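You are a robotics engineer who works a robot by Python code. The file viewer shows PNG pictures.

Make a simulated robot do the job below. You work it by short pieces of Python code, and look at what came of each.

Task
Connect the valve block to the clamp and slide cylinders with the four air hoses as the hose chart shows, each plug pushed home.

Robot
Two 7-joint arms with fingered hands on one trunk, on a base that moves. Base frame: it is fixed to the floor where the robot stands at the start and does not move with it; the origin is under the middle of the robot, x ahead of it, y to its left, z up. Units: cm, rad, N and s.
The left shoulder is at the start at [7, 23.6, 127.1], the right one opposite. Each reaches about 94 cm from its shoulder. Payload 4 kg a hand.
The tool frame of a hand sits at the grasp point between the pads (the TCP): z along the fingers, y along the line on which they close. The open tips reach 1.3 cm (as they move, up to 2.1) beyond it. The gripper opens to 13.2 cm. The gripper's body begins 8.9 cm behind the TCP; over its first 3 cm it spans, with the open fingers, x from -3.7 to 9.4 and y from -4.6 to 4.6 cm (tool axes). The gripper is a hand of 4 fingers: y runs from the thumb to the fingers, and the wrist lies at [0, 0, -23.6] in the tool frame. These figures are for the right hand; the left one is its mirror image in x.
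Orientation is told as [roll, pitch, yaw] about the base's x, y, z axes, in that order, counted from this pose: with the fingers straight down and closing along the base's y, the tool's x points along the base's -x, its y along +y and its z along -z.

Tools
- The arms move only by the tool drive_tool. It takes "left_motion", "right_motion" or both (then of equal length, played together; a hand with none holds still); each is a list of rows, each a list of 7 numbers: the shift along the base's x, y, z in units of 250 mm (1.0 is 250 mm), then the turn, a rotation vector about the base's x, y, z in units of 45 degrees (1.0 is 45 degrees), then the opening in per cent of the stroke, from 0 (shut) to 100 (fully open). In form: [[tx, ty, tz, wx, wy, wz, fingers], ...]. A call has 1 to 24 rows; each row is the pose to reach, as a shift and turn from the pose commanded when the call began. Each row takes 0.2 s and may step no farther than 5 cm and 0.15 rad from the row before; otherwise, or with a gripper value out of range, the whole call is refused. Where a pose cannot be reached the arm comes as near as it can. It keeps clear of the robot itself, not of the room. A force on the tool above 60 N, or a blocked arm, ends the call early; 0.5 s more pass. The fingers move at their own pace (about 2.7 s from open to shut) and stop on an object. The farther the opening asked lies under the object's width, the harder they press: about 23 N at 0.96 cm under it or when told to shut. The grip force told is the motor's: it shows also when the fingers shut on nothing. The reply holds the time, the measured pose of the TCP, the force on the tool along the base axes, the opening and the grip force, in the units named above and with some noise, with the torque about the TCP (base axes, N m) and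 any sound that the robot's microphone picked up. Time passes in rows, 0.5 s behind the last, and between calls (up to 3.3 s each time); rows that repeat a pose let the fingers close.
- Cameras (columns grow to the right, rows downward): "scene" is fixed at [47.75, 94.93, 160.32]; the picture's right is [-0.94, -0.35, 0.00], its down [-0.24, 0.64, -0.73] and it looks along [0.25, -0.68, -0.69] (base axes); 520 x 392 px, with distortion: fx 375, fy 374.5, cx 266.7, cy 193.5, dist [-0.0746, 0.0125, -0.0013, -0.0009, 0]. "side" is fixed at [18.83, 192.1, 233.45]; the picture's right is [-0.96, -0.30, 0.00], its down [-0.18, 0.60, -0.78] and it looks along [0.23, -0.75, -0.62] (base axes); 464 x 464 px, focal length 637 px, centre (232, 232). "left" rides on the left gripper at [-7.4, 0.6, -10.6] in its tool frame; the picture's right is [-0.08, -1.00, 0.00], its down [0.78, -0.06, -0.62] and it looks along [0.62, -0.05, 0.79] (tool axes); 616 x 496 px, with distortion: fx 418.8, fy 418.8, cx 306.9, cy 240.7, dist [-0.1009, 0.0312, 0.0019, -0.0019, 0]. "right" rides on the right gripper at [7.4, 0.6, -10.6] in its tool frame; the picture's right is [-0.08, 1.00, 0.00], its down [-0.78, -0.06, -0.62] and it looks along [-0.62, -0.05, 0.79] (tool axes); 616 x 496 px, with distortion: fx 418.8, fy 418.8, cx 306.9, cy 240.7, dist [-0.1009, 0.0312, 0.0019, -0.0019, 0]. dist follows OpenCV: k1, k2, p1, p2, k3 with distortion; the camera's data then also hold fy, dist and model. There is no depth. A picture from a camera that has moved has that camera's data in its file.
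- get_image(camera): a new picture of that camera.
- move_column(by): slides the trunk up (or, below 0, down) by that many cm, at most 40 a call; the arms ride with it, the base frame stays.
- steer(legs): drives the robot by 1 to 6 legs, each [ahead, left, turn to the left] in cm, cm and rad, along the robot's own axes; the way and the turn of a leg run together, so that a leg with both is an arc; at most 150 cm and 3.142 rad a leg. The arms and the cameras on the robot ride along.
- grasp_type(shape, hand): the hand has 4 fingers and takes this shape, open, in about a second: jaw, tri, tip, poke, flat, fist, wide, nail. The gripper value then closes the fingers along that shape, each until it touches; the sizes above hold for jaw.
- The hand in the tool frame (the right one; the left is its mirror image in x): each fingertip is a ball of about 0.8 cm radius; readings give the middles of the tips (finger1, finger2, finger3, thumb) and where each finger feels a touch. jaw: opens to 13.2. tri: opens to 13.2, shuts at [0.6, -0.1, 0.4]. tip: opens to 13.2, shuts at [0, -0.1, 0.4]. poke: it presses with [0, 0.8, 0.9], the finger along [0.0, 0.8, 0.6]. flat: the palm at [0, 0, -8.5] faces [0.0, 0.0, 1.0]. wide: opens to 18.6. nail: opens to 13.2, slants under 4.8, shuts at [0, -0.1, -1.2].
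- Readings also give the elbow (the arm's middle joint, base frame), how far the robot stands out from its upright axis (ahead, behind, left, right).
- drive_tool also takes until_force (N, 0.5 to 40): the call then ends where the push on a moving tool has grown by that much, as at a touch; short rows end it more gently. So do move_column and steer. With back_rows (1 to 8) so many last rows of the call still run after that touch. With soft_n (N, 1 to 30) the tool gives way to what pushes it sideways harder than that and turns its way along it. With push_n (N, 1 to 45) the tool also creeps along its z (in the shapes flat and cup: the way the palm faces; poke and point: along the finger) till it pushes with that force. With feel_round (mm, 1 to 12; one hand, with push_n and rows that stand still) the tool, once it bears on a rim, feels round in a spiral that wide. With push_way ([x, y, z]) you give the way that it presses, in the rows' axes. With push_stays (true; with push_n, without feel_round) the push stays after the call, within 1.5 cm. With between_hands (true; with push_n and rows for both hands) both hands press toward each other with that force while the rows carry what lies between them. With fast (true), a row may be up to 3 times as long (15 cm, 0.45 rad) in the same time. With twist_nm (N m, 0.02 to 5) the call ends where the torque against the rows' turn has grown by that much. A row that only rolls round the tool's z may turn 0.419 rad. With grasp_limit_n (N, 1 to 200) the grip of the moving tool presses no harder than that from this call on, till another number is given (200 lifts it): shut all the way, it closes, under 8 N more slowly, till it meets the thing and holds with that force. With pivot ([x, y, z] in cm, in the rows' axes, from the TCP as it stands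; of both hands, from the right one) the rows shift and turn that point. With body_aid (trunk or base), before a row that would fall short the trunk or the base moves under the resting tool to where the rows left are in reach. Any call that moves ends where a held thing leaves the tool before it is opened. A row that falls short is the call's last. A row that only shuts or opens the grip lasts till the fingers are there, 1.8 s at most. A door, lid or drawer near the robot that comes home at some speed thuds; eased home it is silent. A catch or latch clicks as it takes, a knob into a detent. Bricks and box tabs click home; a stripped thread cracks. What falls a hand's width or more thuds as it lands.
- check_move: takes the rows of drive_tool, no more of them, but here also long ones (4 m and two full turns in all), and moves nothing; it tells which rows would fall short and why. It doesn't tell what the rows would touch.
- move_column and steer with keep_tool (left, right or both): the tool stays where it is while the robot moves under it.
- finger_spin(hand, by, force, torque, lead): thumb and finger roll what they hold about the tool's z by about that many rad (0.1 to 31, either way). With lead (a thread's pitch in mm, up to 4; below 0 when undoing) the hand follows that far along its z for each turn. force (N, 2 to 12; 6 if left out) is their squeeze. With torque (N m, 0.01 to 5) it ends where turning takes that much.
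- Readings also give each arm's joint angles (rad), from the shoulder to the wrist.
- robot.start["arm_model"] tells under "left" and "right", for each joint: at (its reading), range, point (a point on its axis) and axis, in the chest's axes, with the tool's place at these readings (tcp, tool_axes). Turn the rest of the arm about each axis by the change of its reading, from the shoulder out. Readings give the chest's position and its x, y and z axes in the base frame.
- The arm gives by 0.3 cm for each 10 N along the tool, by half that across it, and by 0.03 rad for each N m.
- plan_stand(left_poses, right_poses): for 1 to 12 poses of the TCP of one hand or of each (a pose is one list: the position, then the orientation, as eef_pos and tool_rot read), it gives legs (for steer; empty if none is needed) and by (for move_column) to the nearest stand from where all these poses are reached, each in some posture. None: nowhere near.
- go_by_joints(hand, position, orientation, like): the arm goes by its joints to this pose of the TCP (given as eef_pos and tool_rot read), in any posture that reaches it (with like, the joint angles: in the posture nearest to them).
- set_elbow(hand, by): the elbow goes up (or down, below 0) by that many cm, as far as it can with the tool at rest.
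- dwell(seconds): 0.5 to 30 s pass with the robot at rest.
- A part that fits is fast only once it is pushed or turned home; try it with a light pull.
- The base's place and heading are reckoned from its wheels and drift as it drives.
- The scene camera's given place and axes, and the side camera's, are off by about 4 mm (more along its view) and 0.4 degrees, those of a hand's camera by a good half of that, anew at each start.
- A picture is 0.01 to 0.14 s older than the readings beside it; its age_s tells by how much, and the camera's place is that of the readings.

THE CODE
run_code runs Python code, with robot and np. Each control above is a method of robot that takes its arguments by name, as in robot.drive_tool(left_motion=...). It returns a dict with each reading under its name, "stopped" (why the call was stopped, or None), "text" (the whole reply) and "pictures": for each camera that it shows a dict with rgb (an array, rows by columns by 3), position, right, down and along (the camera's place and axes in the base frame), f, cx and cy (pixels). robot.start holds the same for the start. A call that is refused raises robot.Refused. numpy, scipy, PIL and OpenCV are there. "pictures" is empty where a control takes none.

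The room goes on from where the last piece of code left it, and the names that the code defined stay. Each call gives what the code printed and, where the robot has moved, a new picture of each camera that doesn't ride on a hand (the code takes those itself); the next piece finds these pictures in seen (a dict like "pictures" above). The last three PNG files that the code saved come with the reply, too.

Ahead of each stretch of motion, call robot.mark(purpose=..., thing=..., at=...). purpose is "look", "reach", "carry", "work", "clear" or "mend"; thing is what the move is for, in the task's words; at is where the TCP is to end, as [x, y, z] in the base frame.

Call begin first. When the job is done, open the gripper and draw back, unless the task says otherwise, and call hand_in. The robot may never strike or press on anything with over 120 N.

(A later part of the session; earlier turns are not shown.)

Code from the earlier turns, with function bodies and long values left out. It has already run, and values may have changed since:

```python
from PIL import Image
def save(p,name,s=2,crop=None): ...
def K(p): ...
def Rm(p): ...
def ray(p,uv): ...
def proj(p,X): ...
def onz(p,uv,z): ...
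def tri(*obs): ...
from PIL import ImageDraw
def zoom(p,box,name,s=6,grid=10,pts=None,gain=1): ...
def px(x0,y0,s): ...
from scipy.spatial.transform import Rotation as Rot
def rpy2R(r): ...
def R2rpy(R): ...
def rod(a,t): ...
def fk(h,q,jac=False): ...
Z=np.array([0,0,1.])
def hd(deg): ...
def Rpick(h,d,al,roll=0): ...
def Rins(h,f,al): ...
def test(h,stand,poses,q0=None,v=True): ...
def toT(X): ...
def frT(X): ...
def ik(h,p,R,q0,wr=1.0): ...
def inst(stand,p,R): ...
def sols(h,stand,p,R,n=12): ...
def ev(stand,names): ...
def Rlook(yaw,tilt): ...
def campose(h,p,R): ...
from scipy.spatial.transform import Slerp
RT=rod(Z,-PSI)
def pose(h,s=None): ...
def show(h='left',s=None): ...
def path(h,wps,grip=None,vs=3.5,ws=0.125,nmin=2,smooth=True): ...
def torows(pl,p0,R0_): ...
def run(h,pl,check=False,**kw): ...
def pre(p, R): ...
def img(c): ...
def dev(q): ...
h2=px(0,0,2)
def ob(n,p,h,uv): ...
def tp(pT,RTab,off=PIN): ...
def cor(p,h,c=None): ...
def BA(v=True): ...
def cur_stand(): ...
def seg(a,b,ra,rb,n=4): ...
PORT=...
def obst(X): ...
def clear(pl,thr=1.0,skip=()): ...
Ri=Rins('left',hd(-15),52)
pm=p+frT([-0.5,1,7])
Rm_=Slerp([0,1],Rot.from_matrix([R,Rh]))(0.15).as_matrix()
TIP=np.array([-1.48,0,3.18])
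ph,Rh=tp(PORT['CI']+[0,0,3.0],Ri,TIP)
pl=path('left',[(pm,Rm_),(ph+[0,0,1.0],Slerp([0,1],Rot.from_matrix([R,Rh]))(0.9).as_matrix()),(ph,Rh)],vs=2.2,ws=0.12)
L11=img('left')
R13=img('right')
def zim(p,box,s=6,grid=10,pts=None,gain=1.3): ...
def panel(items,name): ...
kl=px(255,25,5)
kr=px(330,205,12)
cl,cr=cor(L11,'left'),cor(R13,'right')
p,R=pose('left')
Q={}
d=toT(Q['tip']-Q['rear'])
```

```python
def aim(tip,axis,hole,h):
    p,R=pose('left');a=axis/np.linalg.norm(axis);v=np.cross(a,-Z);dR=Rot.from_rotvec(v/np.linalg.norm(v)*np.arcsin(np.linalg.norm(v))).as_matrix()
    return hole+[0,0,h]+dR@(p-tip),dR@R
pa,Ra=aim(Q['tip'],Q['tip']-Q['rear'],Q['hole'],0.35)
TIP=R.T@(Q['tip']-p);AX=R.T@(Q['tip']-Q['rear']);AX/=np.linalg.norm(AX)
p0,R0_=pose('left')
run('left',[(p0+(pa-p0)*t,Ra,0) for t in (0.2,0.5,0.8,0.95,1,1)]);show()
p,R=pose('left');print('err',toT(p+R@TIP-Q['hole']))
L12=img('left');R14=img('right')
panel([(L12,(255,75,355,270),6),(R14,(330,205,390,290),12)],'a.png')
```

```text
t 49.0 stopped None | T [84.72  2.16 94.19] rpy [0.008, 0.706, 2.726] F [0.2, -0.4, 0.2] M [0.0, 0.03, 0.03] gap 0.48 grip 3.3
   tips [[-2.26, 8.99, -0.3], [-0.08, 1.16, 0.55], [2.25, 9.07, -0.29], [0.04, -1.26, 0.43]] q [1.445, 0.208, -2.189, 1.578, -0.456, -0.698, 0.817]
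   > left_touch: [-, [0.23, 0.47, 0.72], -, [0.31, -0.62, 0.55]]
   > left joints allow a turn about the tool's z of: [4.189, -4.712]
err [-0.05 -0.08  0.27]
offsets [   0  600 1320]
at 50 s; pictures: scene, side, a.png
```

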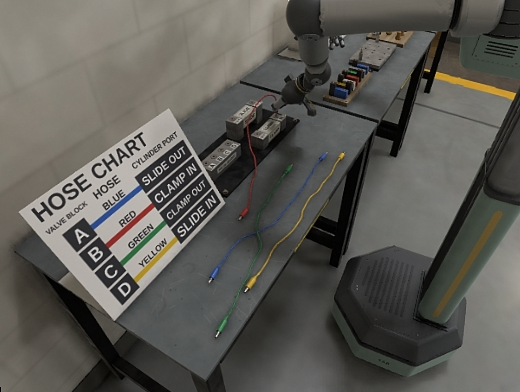

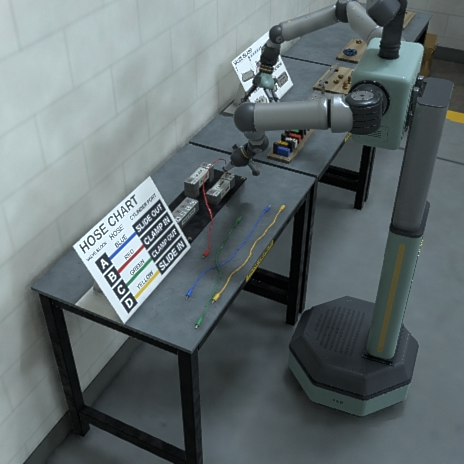

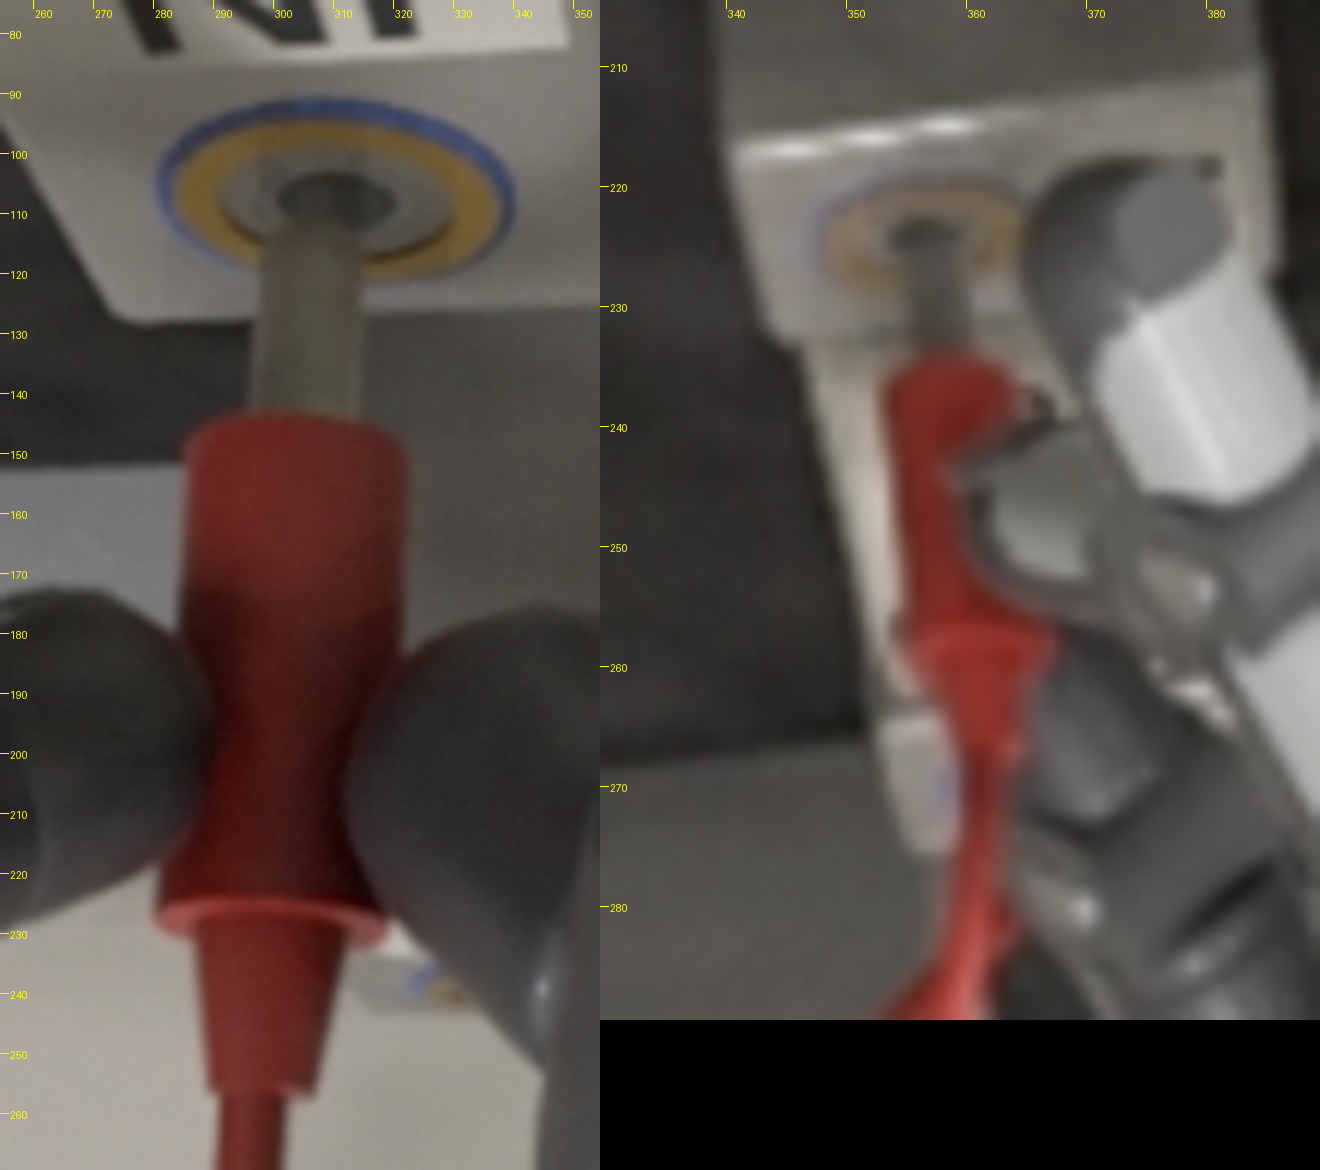

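```python
kl=px(255,75,6);kr=px(330,205,12)
cl,cr=cor(L12,'left'),cor(R14,'right');p,R=pose('left');Q={}
for n,u,v in [('hole',(336,202),(325,238)),('tip',(313,236),(338,268)),('rear',(271,924),(383,655))]:
    X,e=tri((cl,kl(*u)),(cr,kr(*v)));Q[n]=X;print(n,toT(X),R.T@(X-p),e)
d=toT(Q['tip']-Q['rear']);print(np.linalg.norm(d),np.degrees(d[:2]/-d[2]))
dd=Q['hole']-Q['tip'];print(toT(dd));dd[2]=0
robot.mark(purpose='work',thing='red hose plug into CLAMP IN',at=(p+dd-[0,0,1.7]).tolist())
run('left',[(p+dd,R,0)]*2+[(p+dd-[0,0,0.08*i],R,0) for i in range(1,11)],until_force=1.5);show()
p,R=pose('left');print('err',toT(p+R@TIP-Q['hole']))
L13=img('left');R15=img('right')
panel([(L13,(255,75,355,270),6),(R15,(330,205,390,290),12)],'a.png')
```

```text
hole [85.72  1.98 90.37] [-1.7  -0.1   3.57] [array([0.3, 0.5]), array([ 0. , -0.2])]
tip [85.61  1.91 90.69] [-1.57 -0.    3.26] [array([1. , 1.8]), array([ 0.2, -0.6])]
rear [85.6   1.88 94.67] [1.01 0.05 0.24] [array([0.4, 0.8]), array([ 0. , -0.3])]
3.9753077851602066 [0.09 0.43]
[ 0.12  0.07 -0.33]
t 52.8 stopped stopped in row 11 (left hand): the force on the tool changed by as much as was asked; the commanded pose now lies on the row's line, as far along as the tool got | T [84.88  2.37 93.82] rpy [0.007, 0.706, 2.726] F [-0.3, -0.3, 1.0] M [0.03, 0.0, 0.02] gap 0.49 grip 3.2
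   tips [[-2.26, 8.99, -0.3], [-0.08, 1.16, 0.55], [2.25, 9.07, -0.29], [0.04, -1.26, 0.43]] q [1.438, 0.206, -2.192, 1.562, -0.445, -0.691, 0.806]
   > left_touch: [-, [0.22, 0.49, 0.7], -, [0.23, -0.54, 0.66]]
   > left joints allow a turn about the tool's z of: [4.189, -4.712]
   > stopped in row 11 (left hand): the force on the tool changed by as much as was asked; the commanded pose now lies on the row's line, as far along as the tool got
err [ 0.11  0.18 -0.16]
offsets [   0  600 1320]
at 54 s; pictures: scene, side, a.png
```

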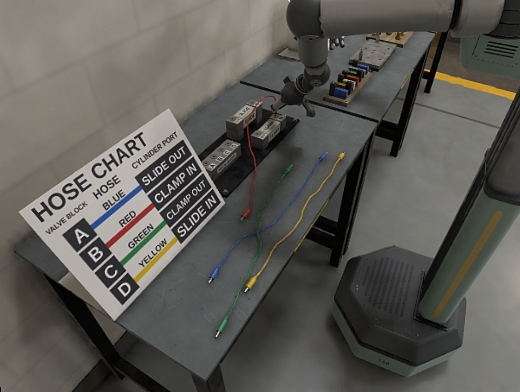

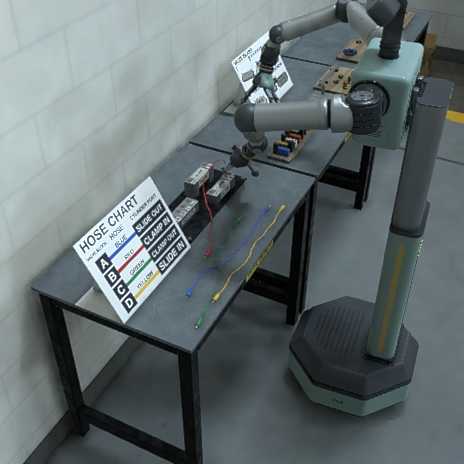

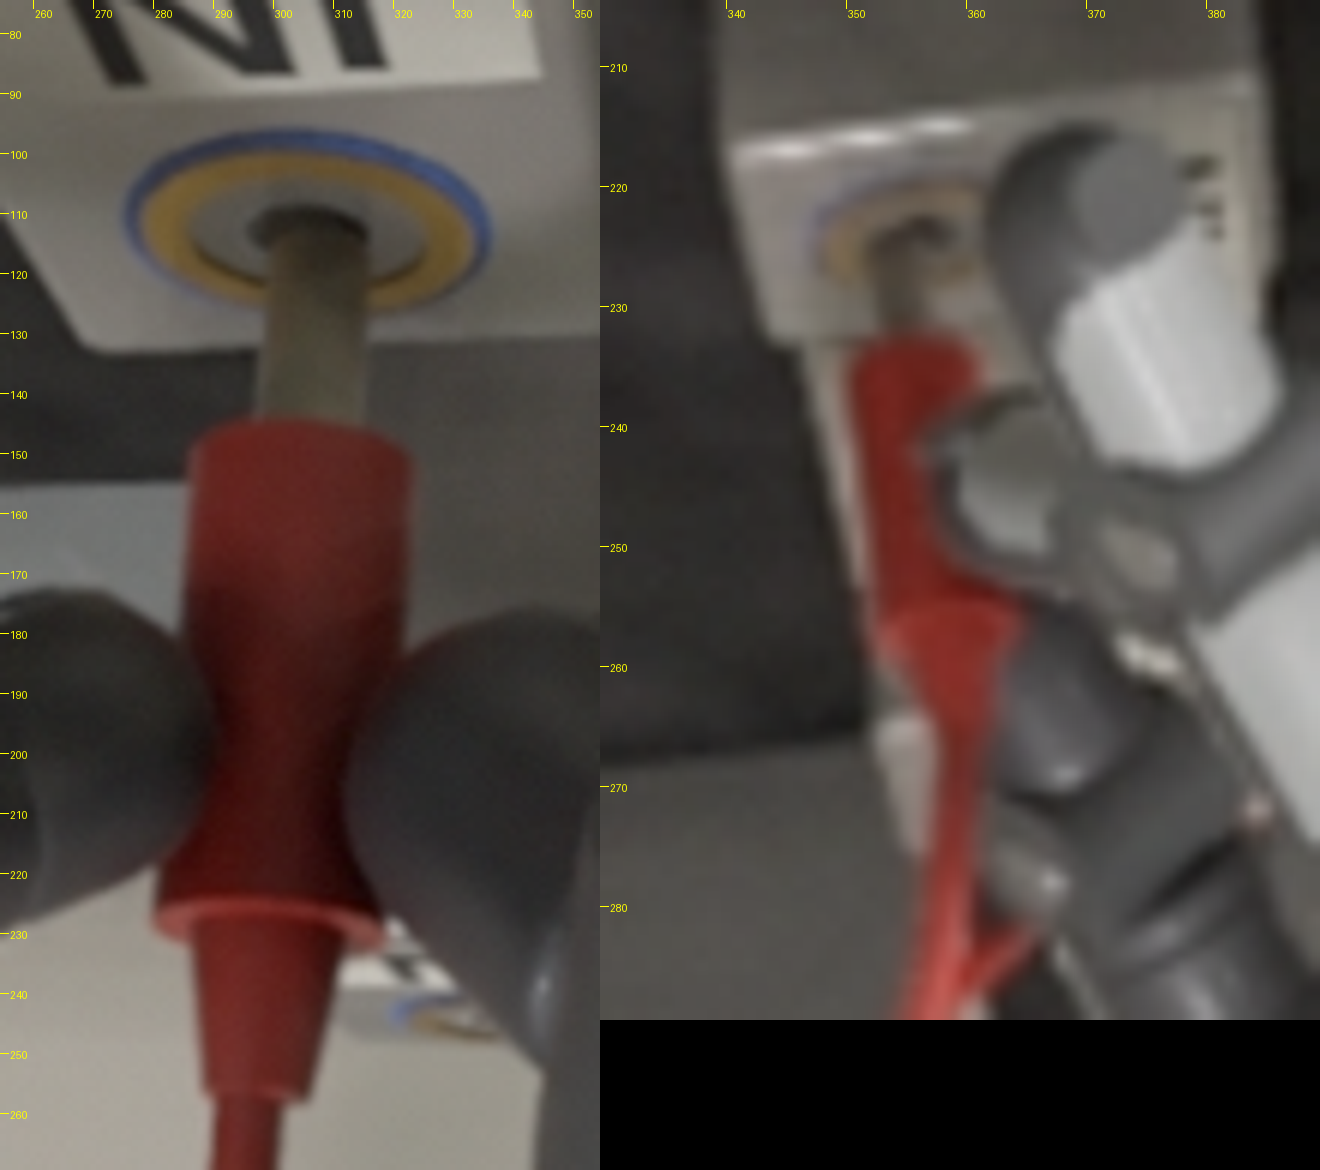

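```python
cl,cr=cor(L13,'left'),cor(R15,'right');p,R=pose('left');Q={}
for n,u,v in [('hole',(307,229),(322,238)),('tip',(320,243),(297,250)),('rear',(270,926),(352,628))]:
    X,e=tri((cl,kl(*u)),(cr,kr(*v)));Q[n]=X;print(n,toT(X),R.T@(X-p),e)
d=toT(Q['tip']-Q['rear']);print(np.linalg.norm(d),np.degrees(d[:2]/-d[2]))
dd=Q['hole']-Q['tip'];print(toT(dd));dd[2]=0
run('left',[(p+dd*0.5+[0,0,0.05],R,0),(p+dd*0.9+[0,0,0.05],R,0)]);show()
L14=img('left');R16=img('right')
panel([(L14,(255,75,355,270),6),(R16,(330,205,390,290),12)],'a.png')
```

```text
hole [85.74  2.05 90.34] [-1.56  0.08  3.24] [array([-0. , -0.1]), array([-0., -0.])]
tip [85.96  2.1  90.36] [-1.4  -0.03  3.36] [array([0.6, 1.1]), array([ 0.1, -0.4])]
rear [85.84  2.04 94.33] [1.1  0.08 0.27] [array([-0.1, -0.2]), array([-0.,  0.])]
3.9738441006073395 [1.72 0.85]
[-0.22 -0.05 -0.02]
t 57.8 stopped None | T [84.87  2.28 93.89] rpy [0.007, 0.706, 2.726] F [1.0, -0.6, -0.4] M [-0.02, 0.01, 0.04] gap 0.49 grip 3.3
   tips [[-2.26, 8.99, -0.3], [-0.08, 1.16, 0.55], [2.25, 9.07, -0.29], [0.04, -1.26, 0.43]] q [1.438, 0.206, -2.192, 1.567, -0.445, -0.696, 0.806]
   > left_touch: [-, [0.28, 0.48, 0.68], -, [0.36, -0.55, 0.63]]
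   > left joints allow a turn about the tool's z of: [4.189, -4.712]
offsets [   0  600 1320]
at 58 s; pictures: scene, side, a.png
```

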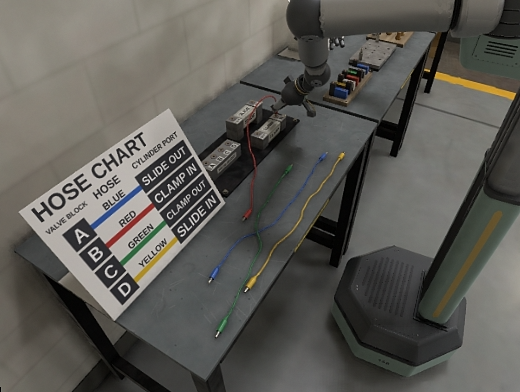

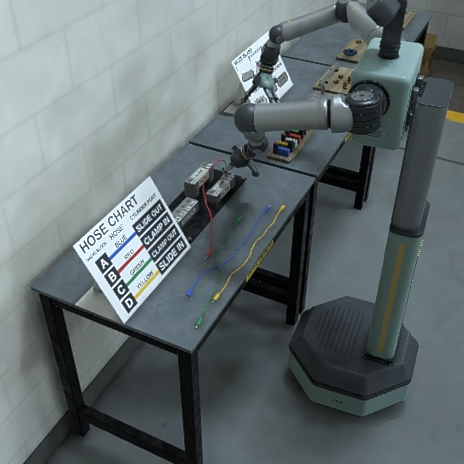

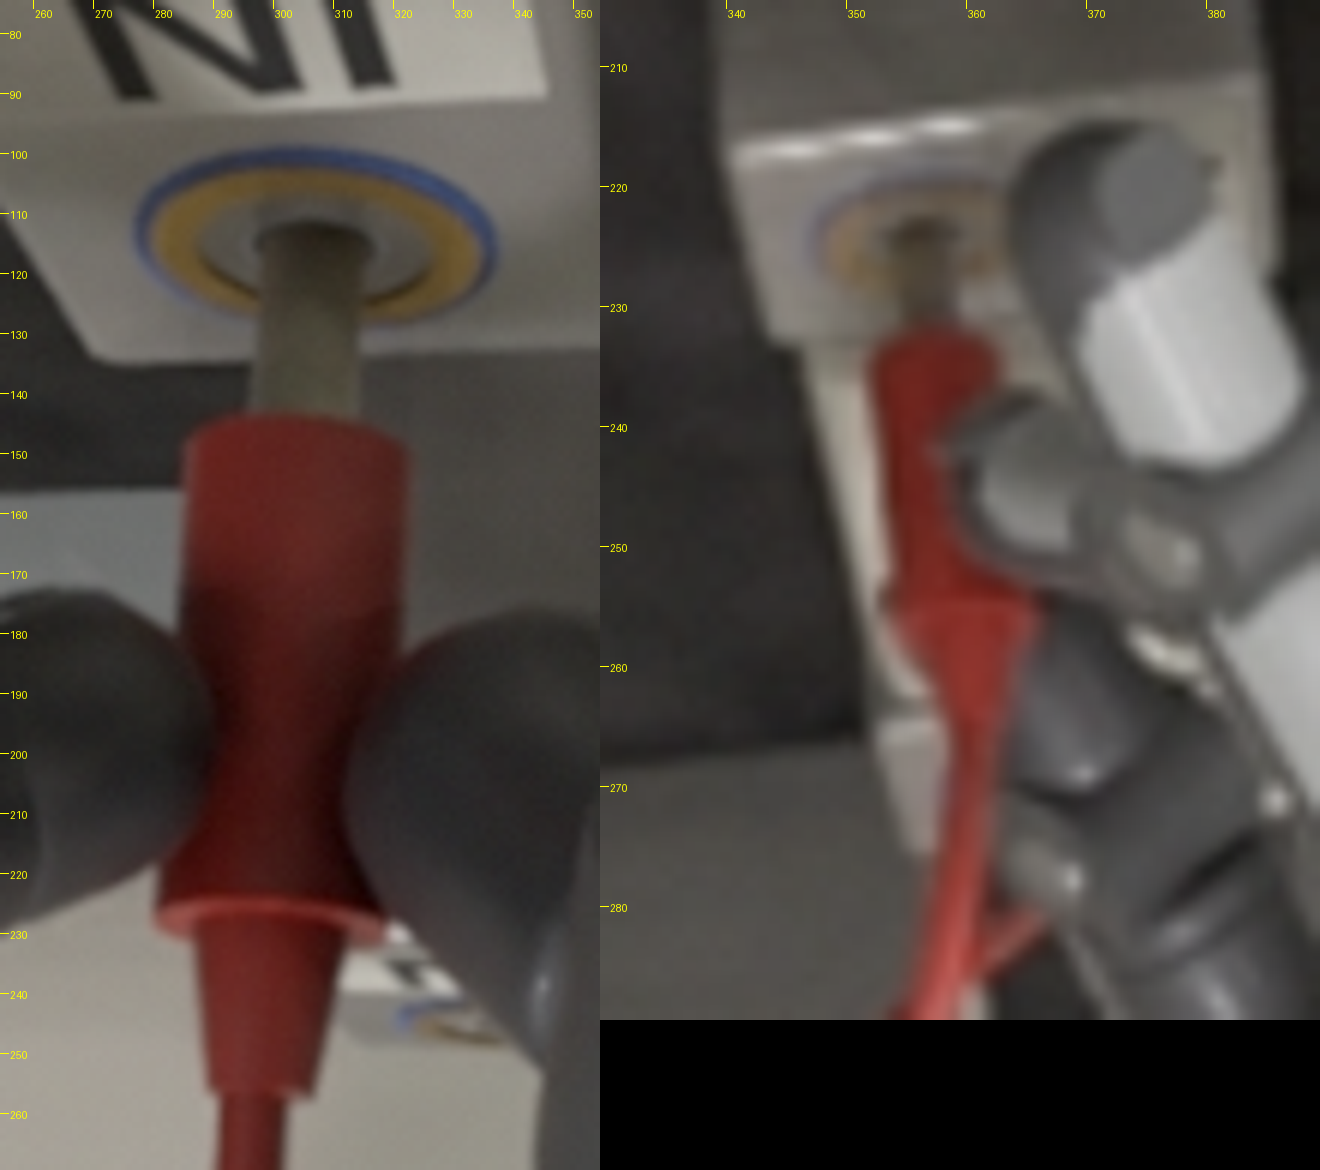

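```python
p,R=pose('left')
run('left',[(p-[0,0,0.1*i],R,0) for i in range(1,16)],until_force=1.5);show()
L15=img('left');R17=img('right')
panel([(L15,(255,75,355,270),6),(R17,(330,205,390,290),12)],'a.png')
```

```text
t 59.5 stopped stopped in row 5 (left hand): the force on the tool changed by as much as was asked; the commanded pose now lies on the row's line, as far along as the tool got | T [84.7   2.25 93.56] rpy [0.007, 0.706, 2.726] F [-0.5, -0.4, 1.4] M [-0.01, 0.03, 0.0] gap 0.49 grip 2.8
   tips [[-2.26, 8.99, -0.3], [-0.08, 1.16, 0.55], [2.25, 9.07, -0.29], [0.04, -1.26, 0.43]] q [1.431, 0.206, -2.192, 1.564, -0.44, -0.698, 0.801]
   > left_touch: [-, [0.14, 0.47, 0.68], -, [0.15, -0.65, 0.49]]
   > left joints allow a turn about the tool's z of: [4.189, -4.712]
   > stopped in row 5 (left hand): the force on the tool changed by as much as was asked; the commanded pose now lies on the row's line, as far along as the tool got
offsets [   0  600 1320]
at 60 s; pictures: scene, side, a.png
```

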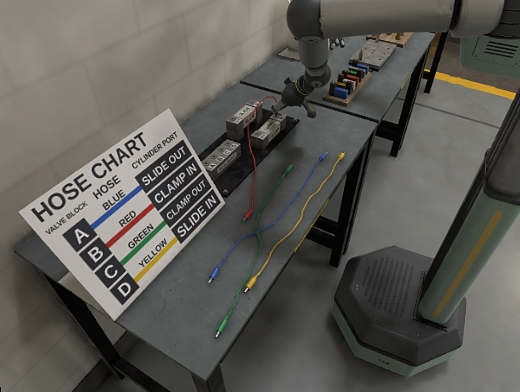

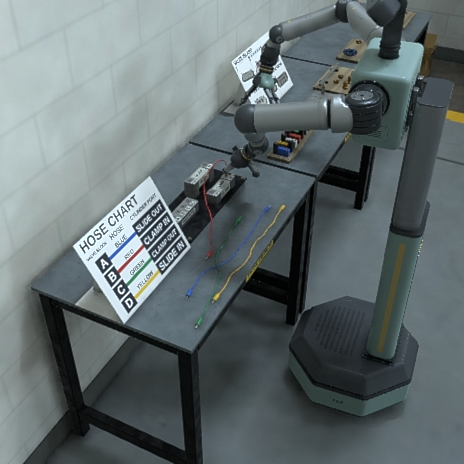

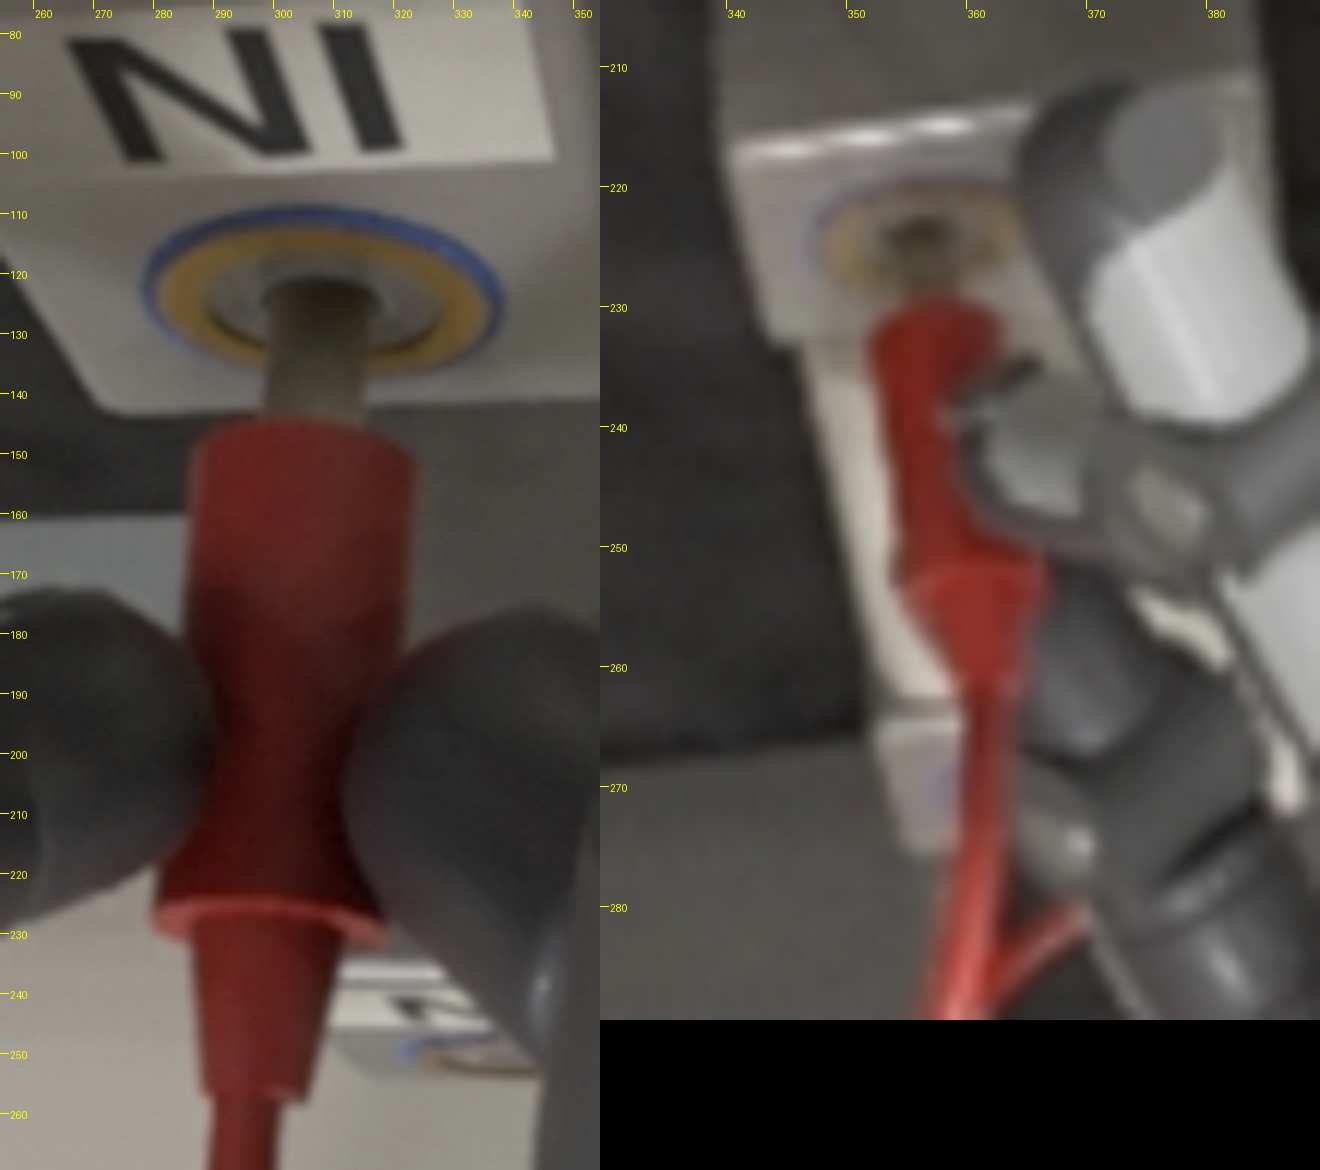

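```python
p,R=pose('left')
run('left',[(p+frT([0.03*min(i,3),0,-0.08*i]),R,0) for i in range(1,6)],until_force=2.5);show()
L16=img('left');R18=img('right')
panel([(L16,(255,75,355,270),6),(R18,(330,205,390,290),12)],'a.png')
```

```text
t 63.2 stopped stopped in row 5 (left hand): the force on the tool changed by as much as was asked; the commanded pose now lies on the row's line, as far along as the tool got | T [84.78  2.26 93.49] rpy [0.008, 0.706, 2.726] F [0.4, 0.2, 1.1] M [0.01, -0.01, 0.02] gap 0.42 grip 4.0
   tips [[-2.31, 8.57, -0.1], [-0.08, 1.16, 0.55], [2.33, 9.3, -0.38], [0.04, -1.19, 0.41]] q [1.428, 0.204, -2.192, 1.559, -0.436, -0.696, 0.798]
   > left_touch: [-, [0.27, 0.5, 0.72], -, [0.21, -0.55, 0.63]]
   > left joints allow a turn about the tool's z of: [4.189, -4.712]
   > stopped in row 5 (left hand): the force on the tool changed by as much as was asked; the commanded pose now lies on the row's line, as far along as the tool got
offsets [   0  600 1320]
at 63 s; pictures: scene, side, a.png
```

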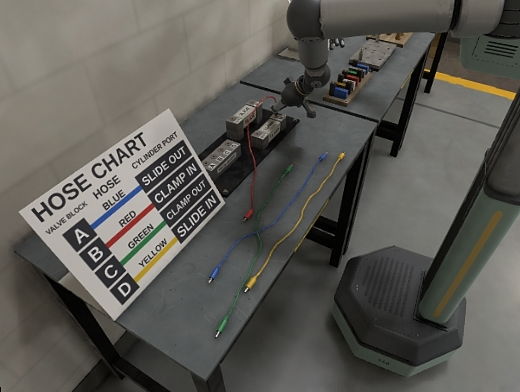

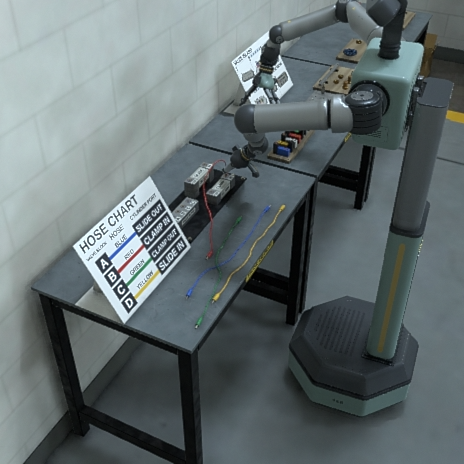

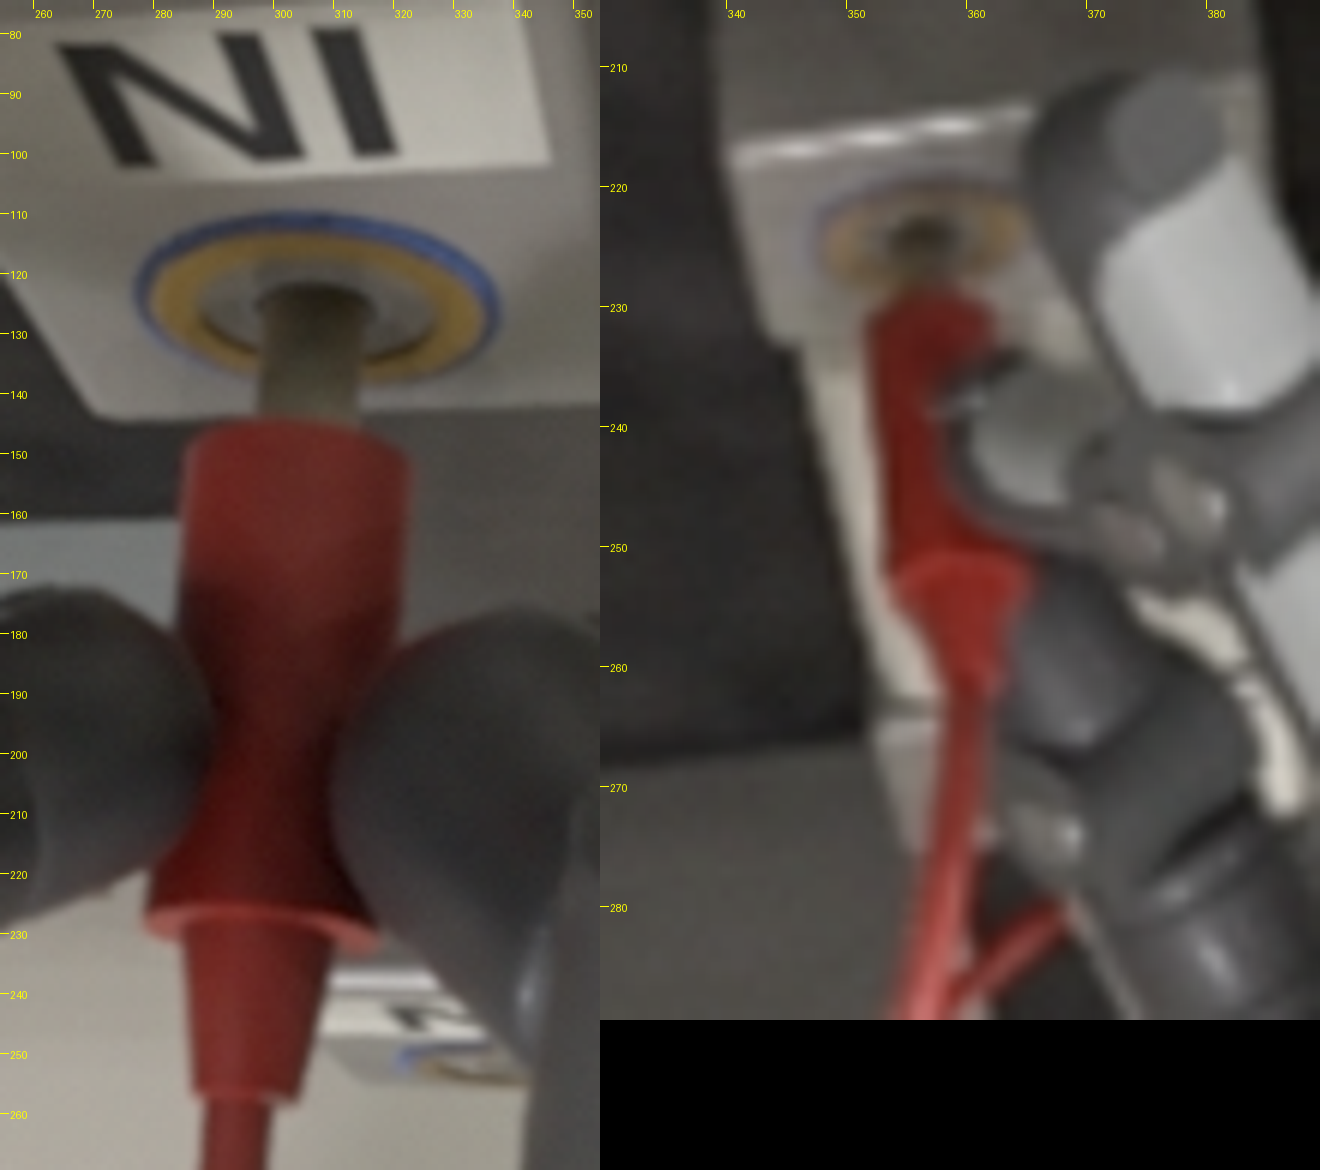

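```python
p,R=pose('left');fw=RT@hd(-15);d=0.65*fw+[0,0,0.25]
run('left',[(p+[0,0,0.05],R,11),(p+0.6*d,R,11),(p+d,R,11),(p+d,R,11)]);show()
L17=img('left');R19=img('right')
panel([(L17,(255,75,355,270),6),(R19,(330,205,390,290),12)],'a.png')
```

```text
t 64.9 stopped None | T [85.29  1.92 93.7 ] rpy [0.008, 0.706, 2.726] F [-0.1, 0.4, 0.7] M [0.01, -0.01, 0.0] gap 1.45 grip 0.0
   tips [[-2.3, 10.19, -1.21], [-0.02, 1.62, 0.57], [2.3, 10.24, -1.2], [0.0, -1.71, 0.48]] q [1.428, 0.197, -2.183, 1.538, -0.443, -0.681, 0.794]
   > left joints allow a turn about the tool's z of: [4.189, -4.712]
offsets [   0  600 1320]
at 65 s; pictures: scene, side, a.png
```

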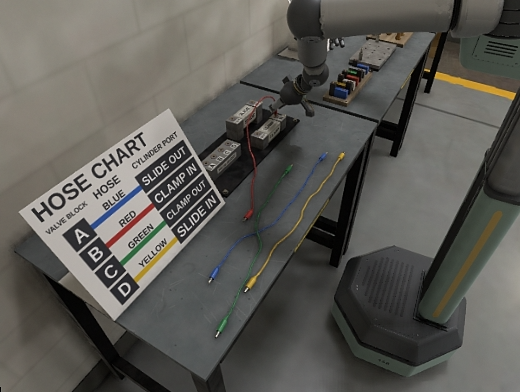

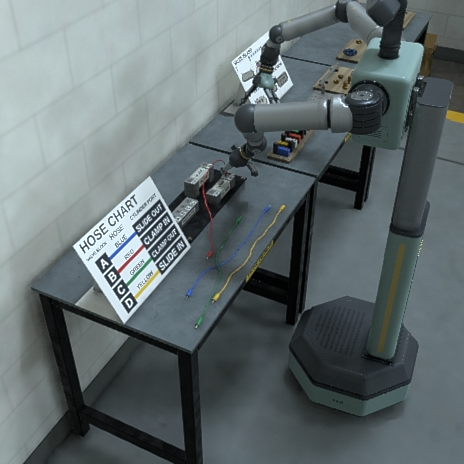

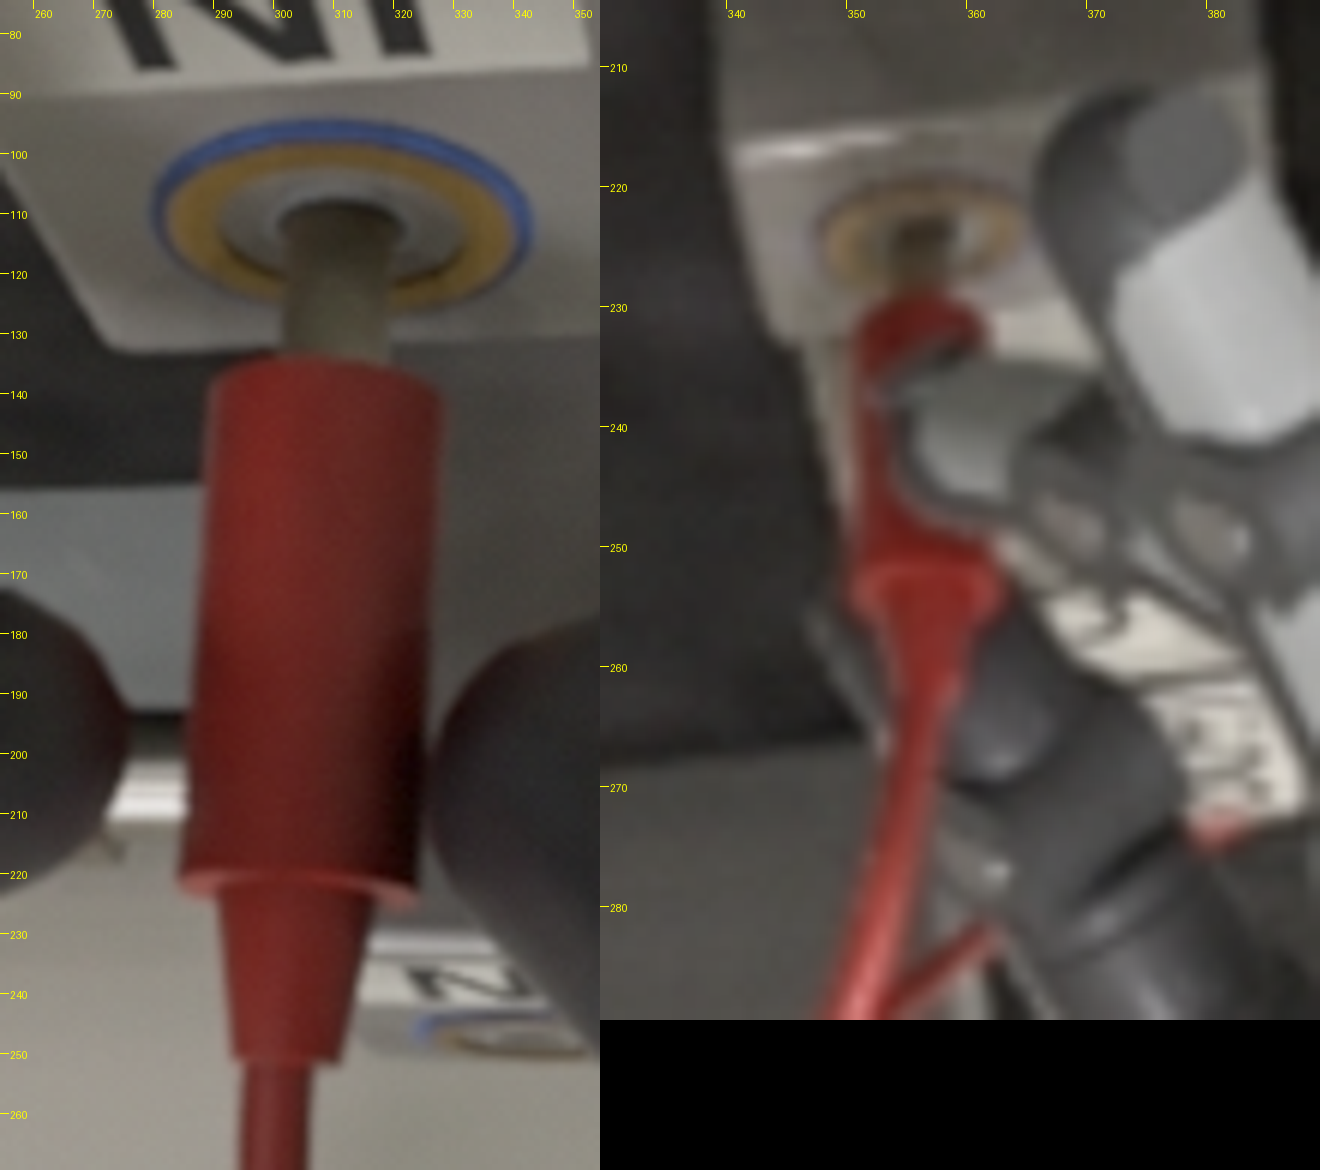

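```python
cl,cr=cor(L17,'left'),cor(R19,'right');p,R=pose('left');Q={}
for n,u,v in [('hole',(339,222),(322,238)),('front',(326,392),(319,330)),('rear',(298,894),(325,598))]:
    X,e=tri((cl,kl(*u)),(cr,kr(*v)));Q[n]=X;print(n,toT(X),R.T@(X-p),e)
d=toT(Q['hole']-Q['rear']);print(np.linalg.norm(d),np.degrees(d[:2]/-d[2]))
PC=np.array([0,-0.05,0.5]);a_=Q['rear']-Q['hole'];a_/=np.linalg.norm(a_);c_=p+R@PC
near=Q['hole']+a_*((c_-Q['hole'])@a_);print('to axis',toT(near-c_),(near-c_)@fw,'height',(c_-Q['hole'])[2])
```

```text
hole [85.76  2.04 90.32] [-1.87 -0.25  2.84] [array([0.1, 0.1]), array([ 0. , -0.1])]
front [85.86  2.   91.28] [-1.16 -0.24  2.18] [array([0.3, 0.4]), array([ 0.1, -0.2])]
rear [86.06  1.96 94.01] [ 0.76 -0.22  0.24] [array([0.2, 0.2]), array([ 0. , -0.1])]
3.7056785897228317 [-4.71  1.28]
to axis [ 0.38  0.09 -0.03] 0.3467858565638527 height 3.000308608655942
at 65 s; pictures: none, as the robot has not moved
```

```python
d=near-c_;d[2]=0.05
run('left',[(p+d,R,11),(p+d,R,11),(p+d,R,0),(p+d,R,0),(p+d,R,0)],grasp_limit_n=20);show()
L18=img('left');R20=img('right')
panel([(L18,(255,75,355,270),6),(R20,(330,205,390,290),12)],'a.png')
```

```text
t 67.2 stopped None | T [85.81  2.07 93.68] rpy [0.008, 0.706, 2.726] F [-0.4, 0.6, 0.2] M [-0.02, 0.01, -0.02] gap 0.81 grip 20.1
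   tips [[-2.24, 8.94, -0.07], [0.04, 1.26, 0.55], [2.36, 8.35, 0.15], [0.04, -1.08, 0.26]] q [1.429, 0.197, -2.182, 1.529, -0.443, -0.672, 0.789]
   > left_mean force: [-0.05, 0.04, 0.26]
   > left_touch: [-, [0.04, 0.81, 0.48], -, [-0.16, -0.46, 0.26]]
   > right_mean force: [-0.13, -0.04, -0.22]
   > left joints allow a turn about the tool's z of: [4.189, -4.538]
offsets [   0  600 1320]
at 67 s; pictures: scene, side, a.png
```

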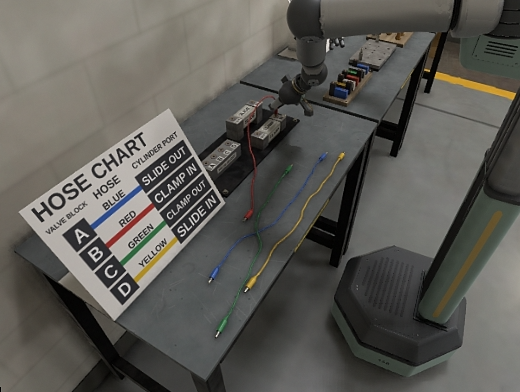

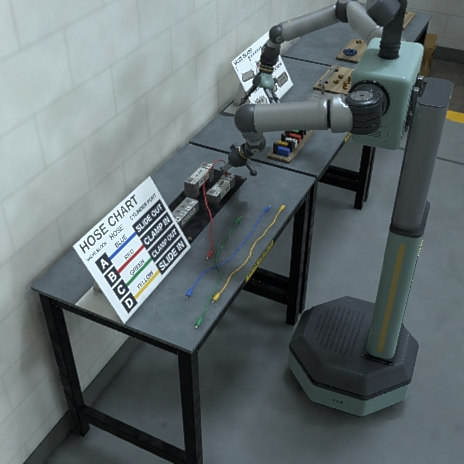

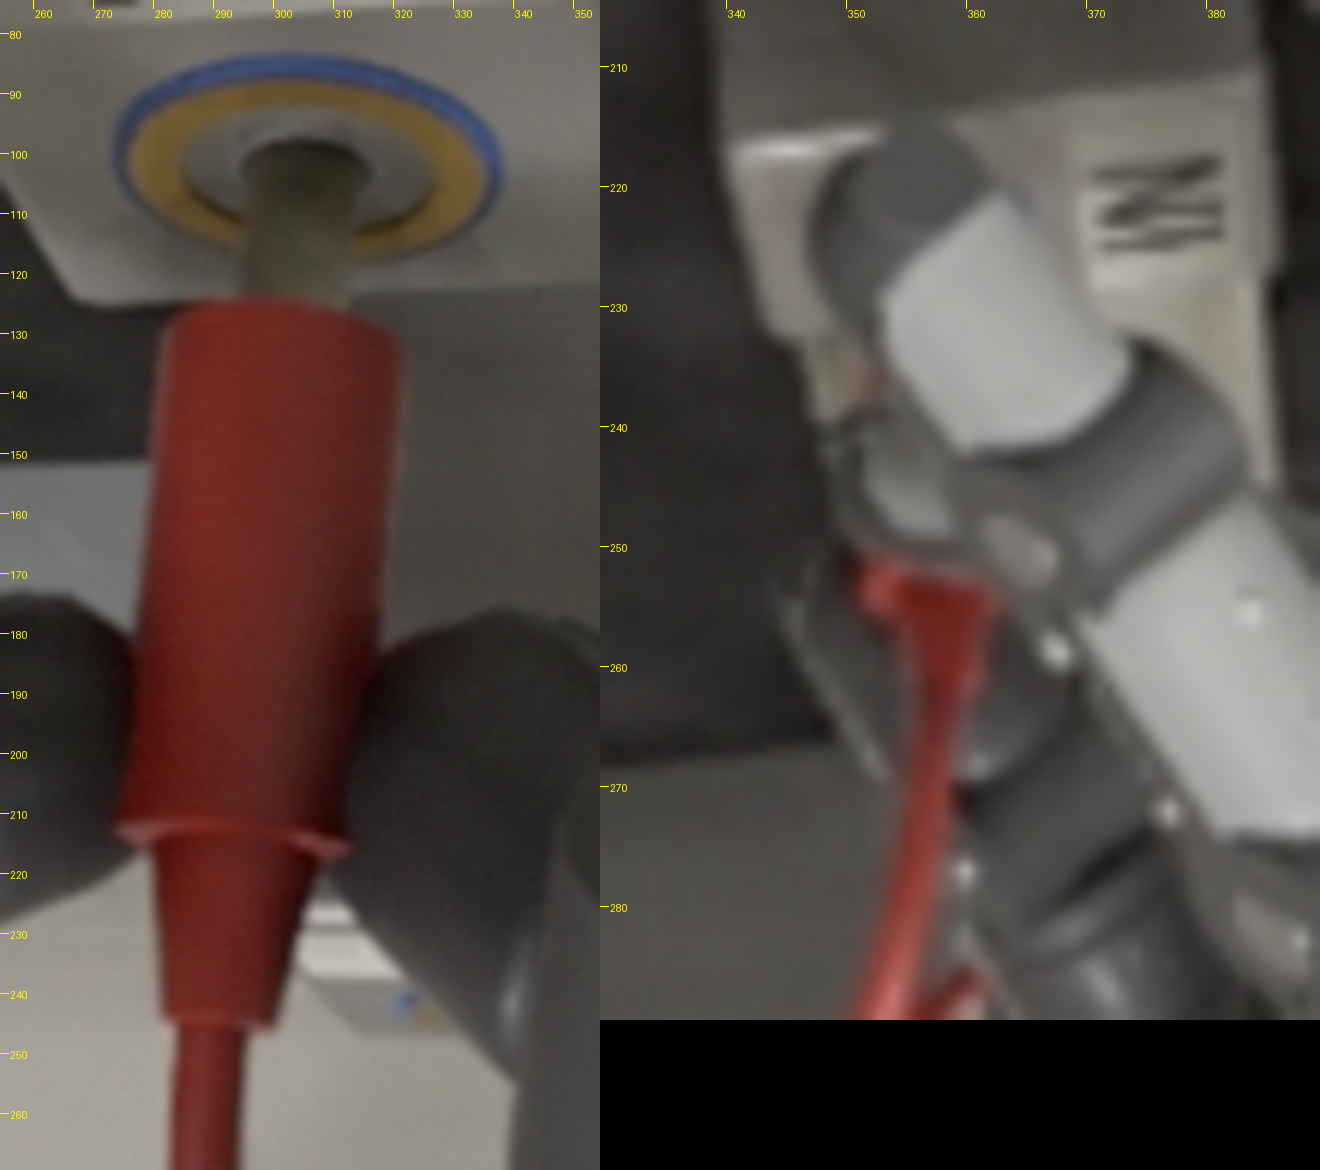

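```python
p,R=pose('left');lf=np.cross(Z,fw);d=-0.25*fw+0.14*lf
run('left',[(p+d*0.5,R,0),(p+d,R,0)]+[(p+d-[0,0,0.12*i],R,0) for i in range(1,16)],until_force=20);show()
L19=img('left');R21=img('right')
panel([(L19,(255,75,355,270),6),(R21,(330,205,390,290),12)],'a.png')
```

```text
t 70.9 stopped None | T [85.73  2.23 92.64] rpy [0.015, 0.714, 2.732] F [0.8, -1.9, 10.9] M [-0.1, -0.02, 0.01] gap 0.96 grip 20.0
   tips [[-2.33, 8.43, 0.26], [0.01, 1.28, 0.4], [2.31, 7.69, 0.44], [0.04, -1.08, 0.26]] q [1.403, 0.197, -2.196, 1.503, -0.396, -0.674, 0.763]
   > left_touch: [-, [-0.07, 0.82, 0.44], -, [-0.11, -0.52, 0.23]]
   > left joints allow a turn about the tool's z of: [4.014, -4.538]
   > heard: snap
offsets [   0  600 1320]
at 72 s; pictures: scene, side, a.png
```

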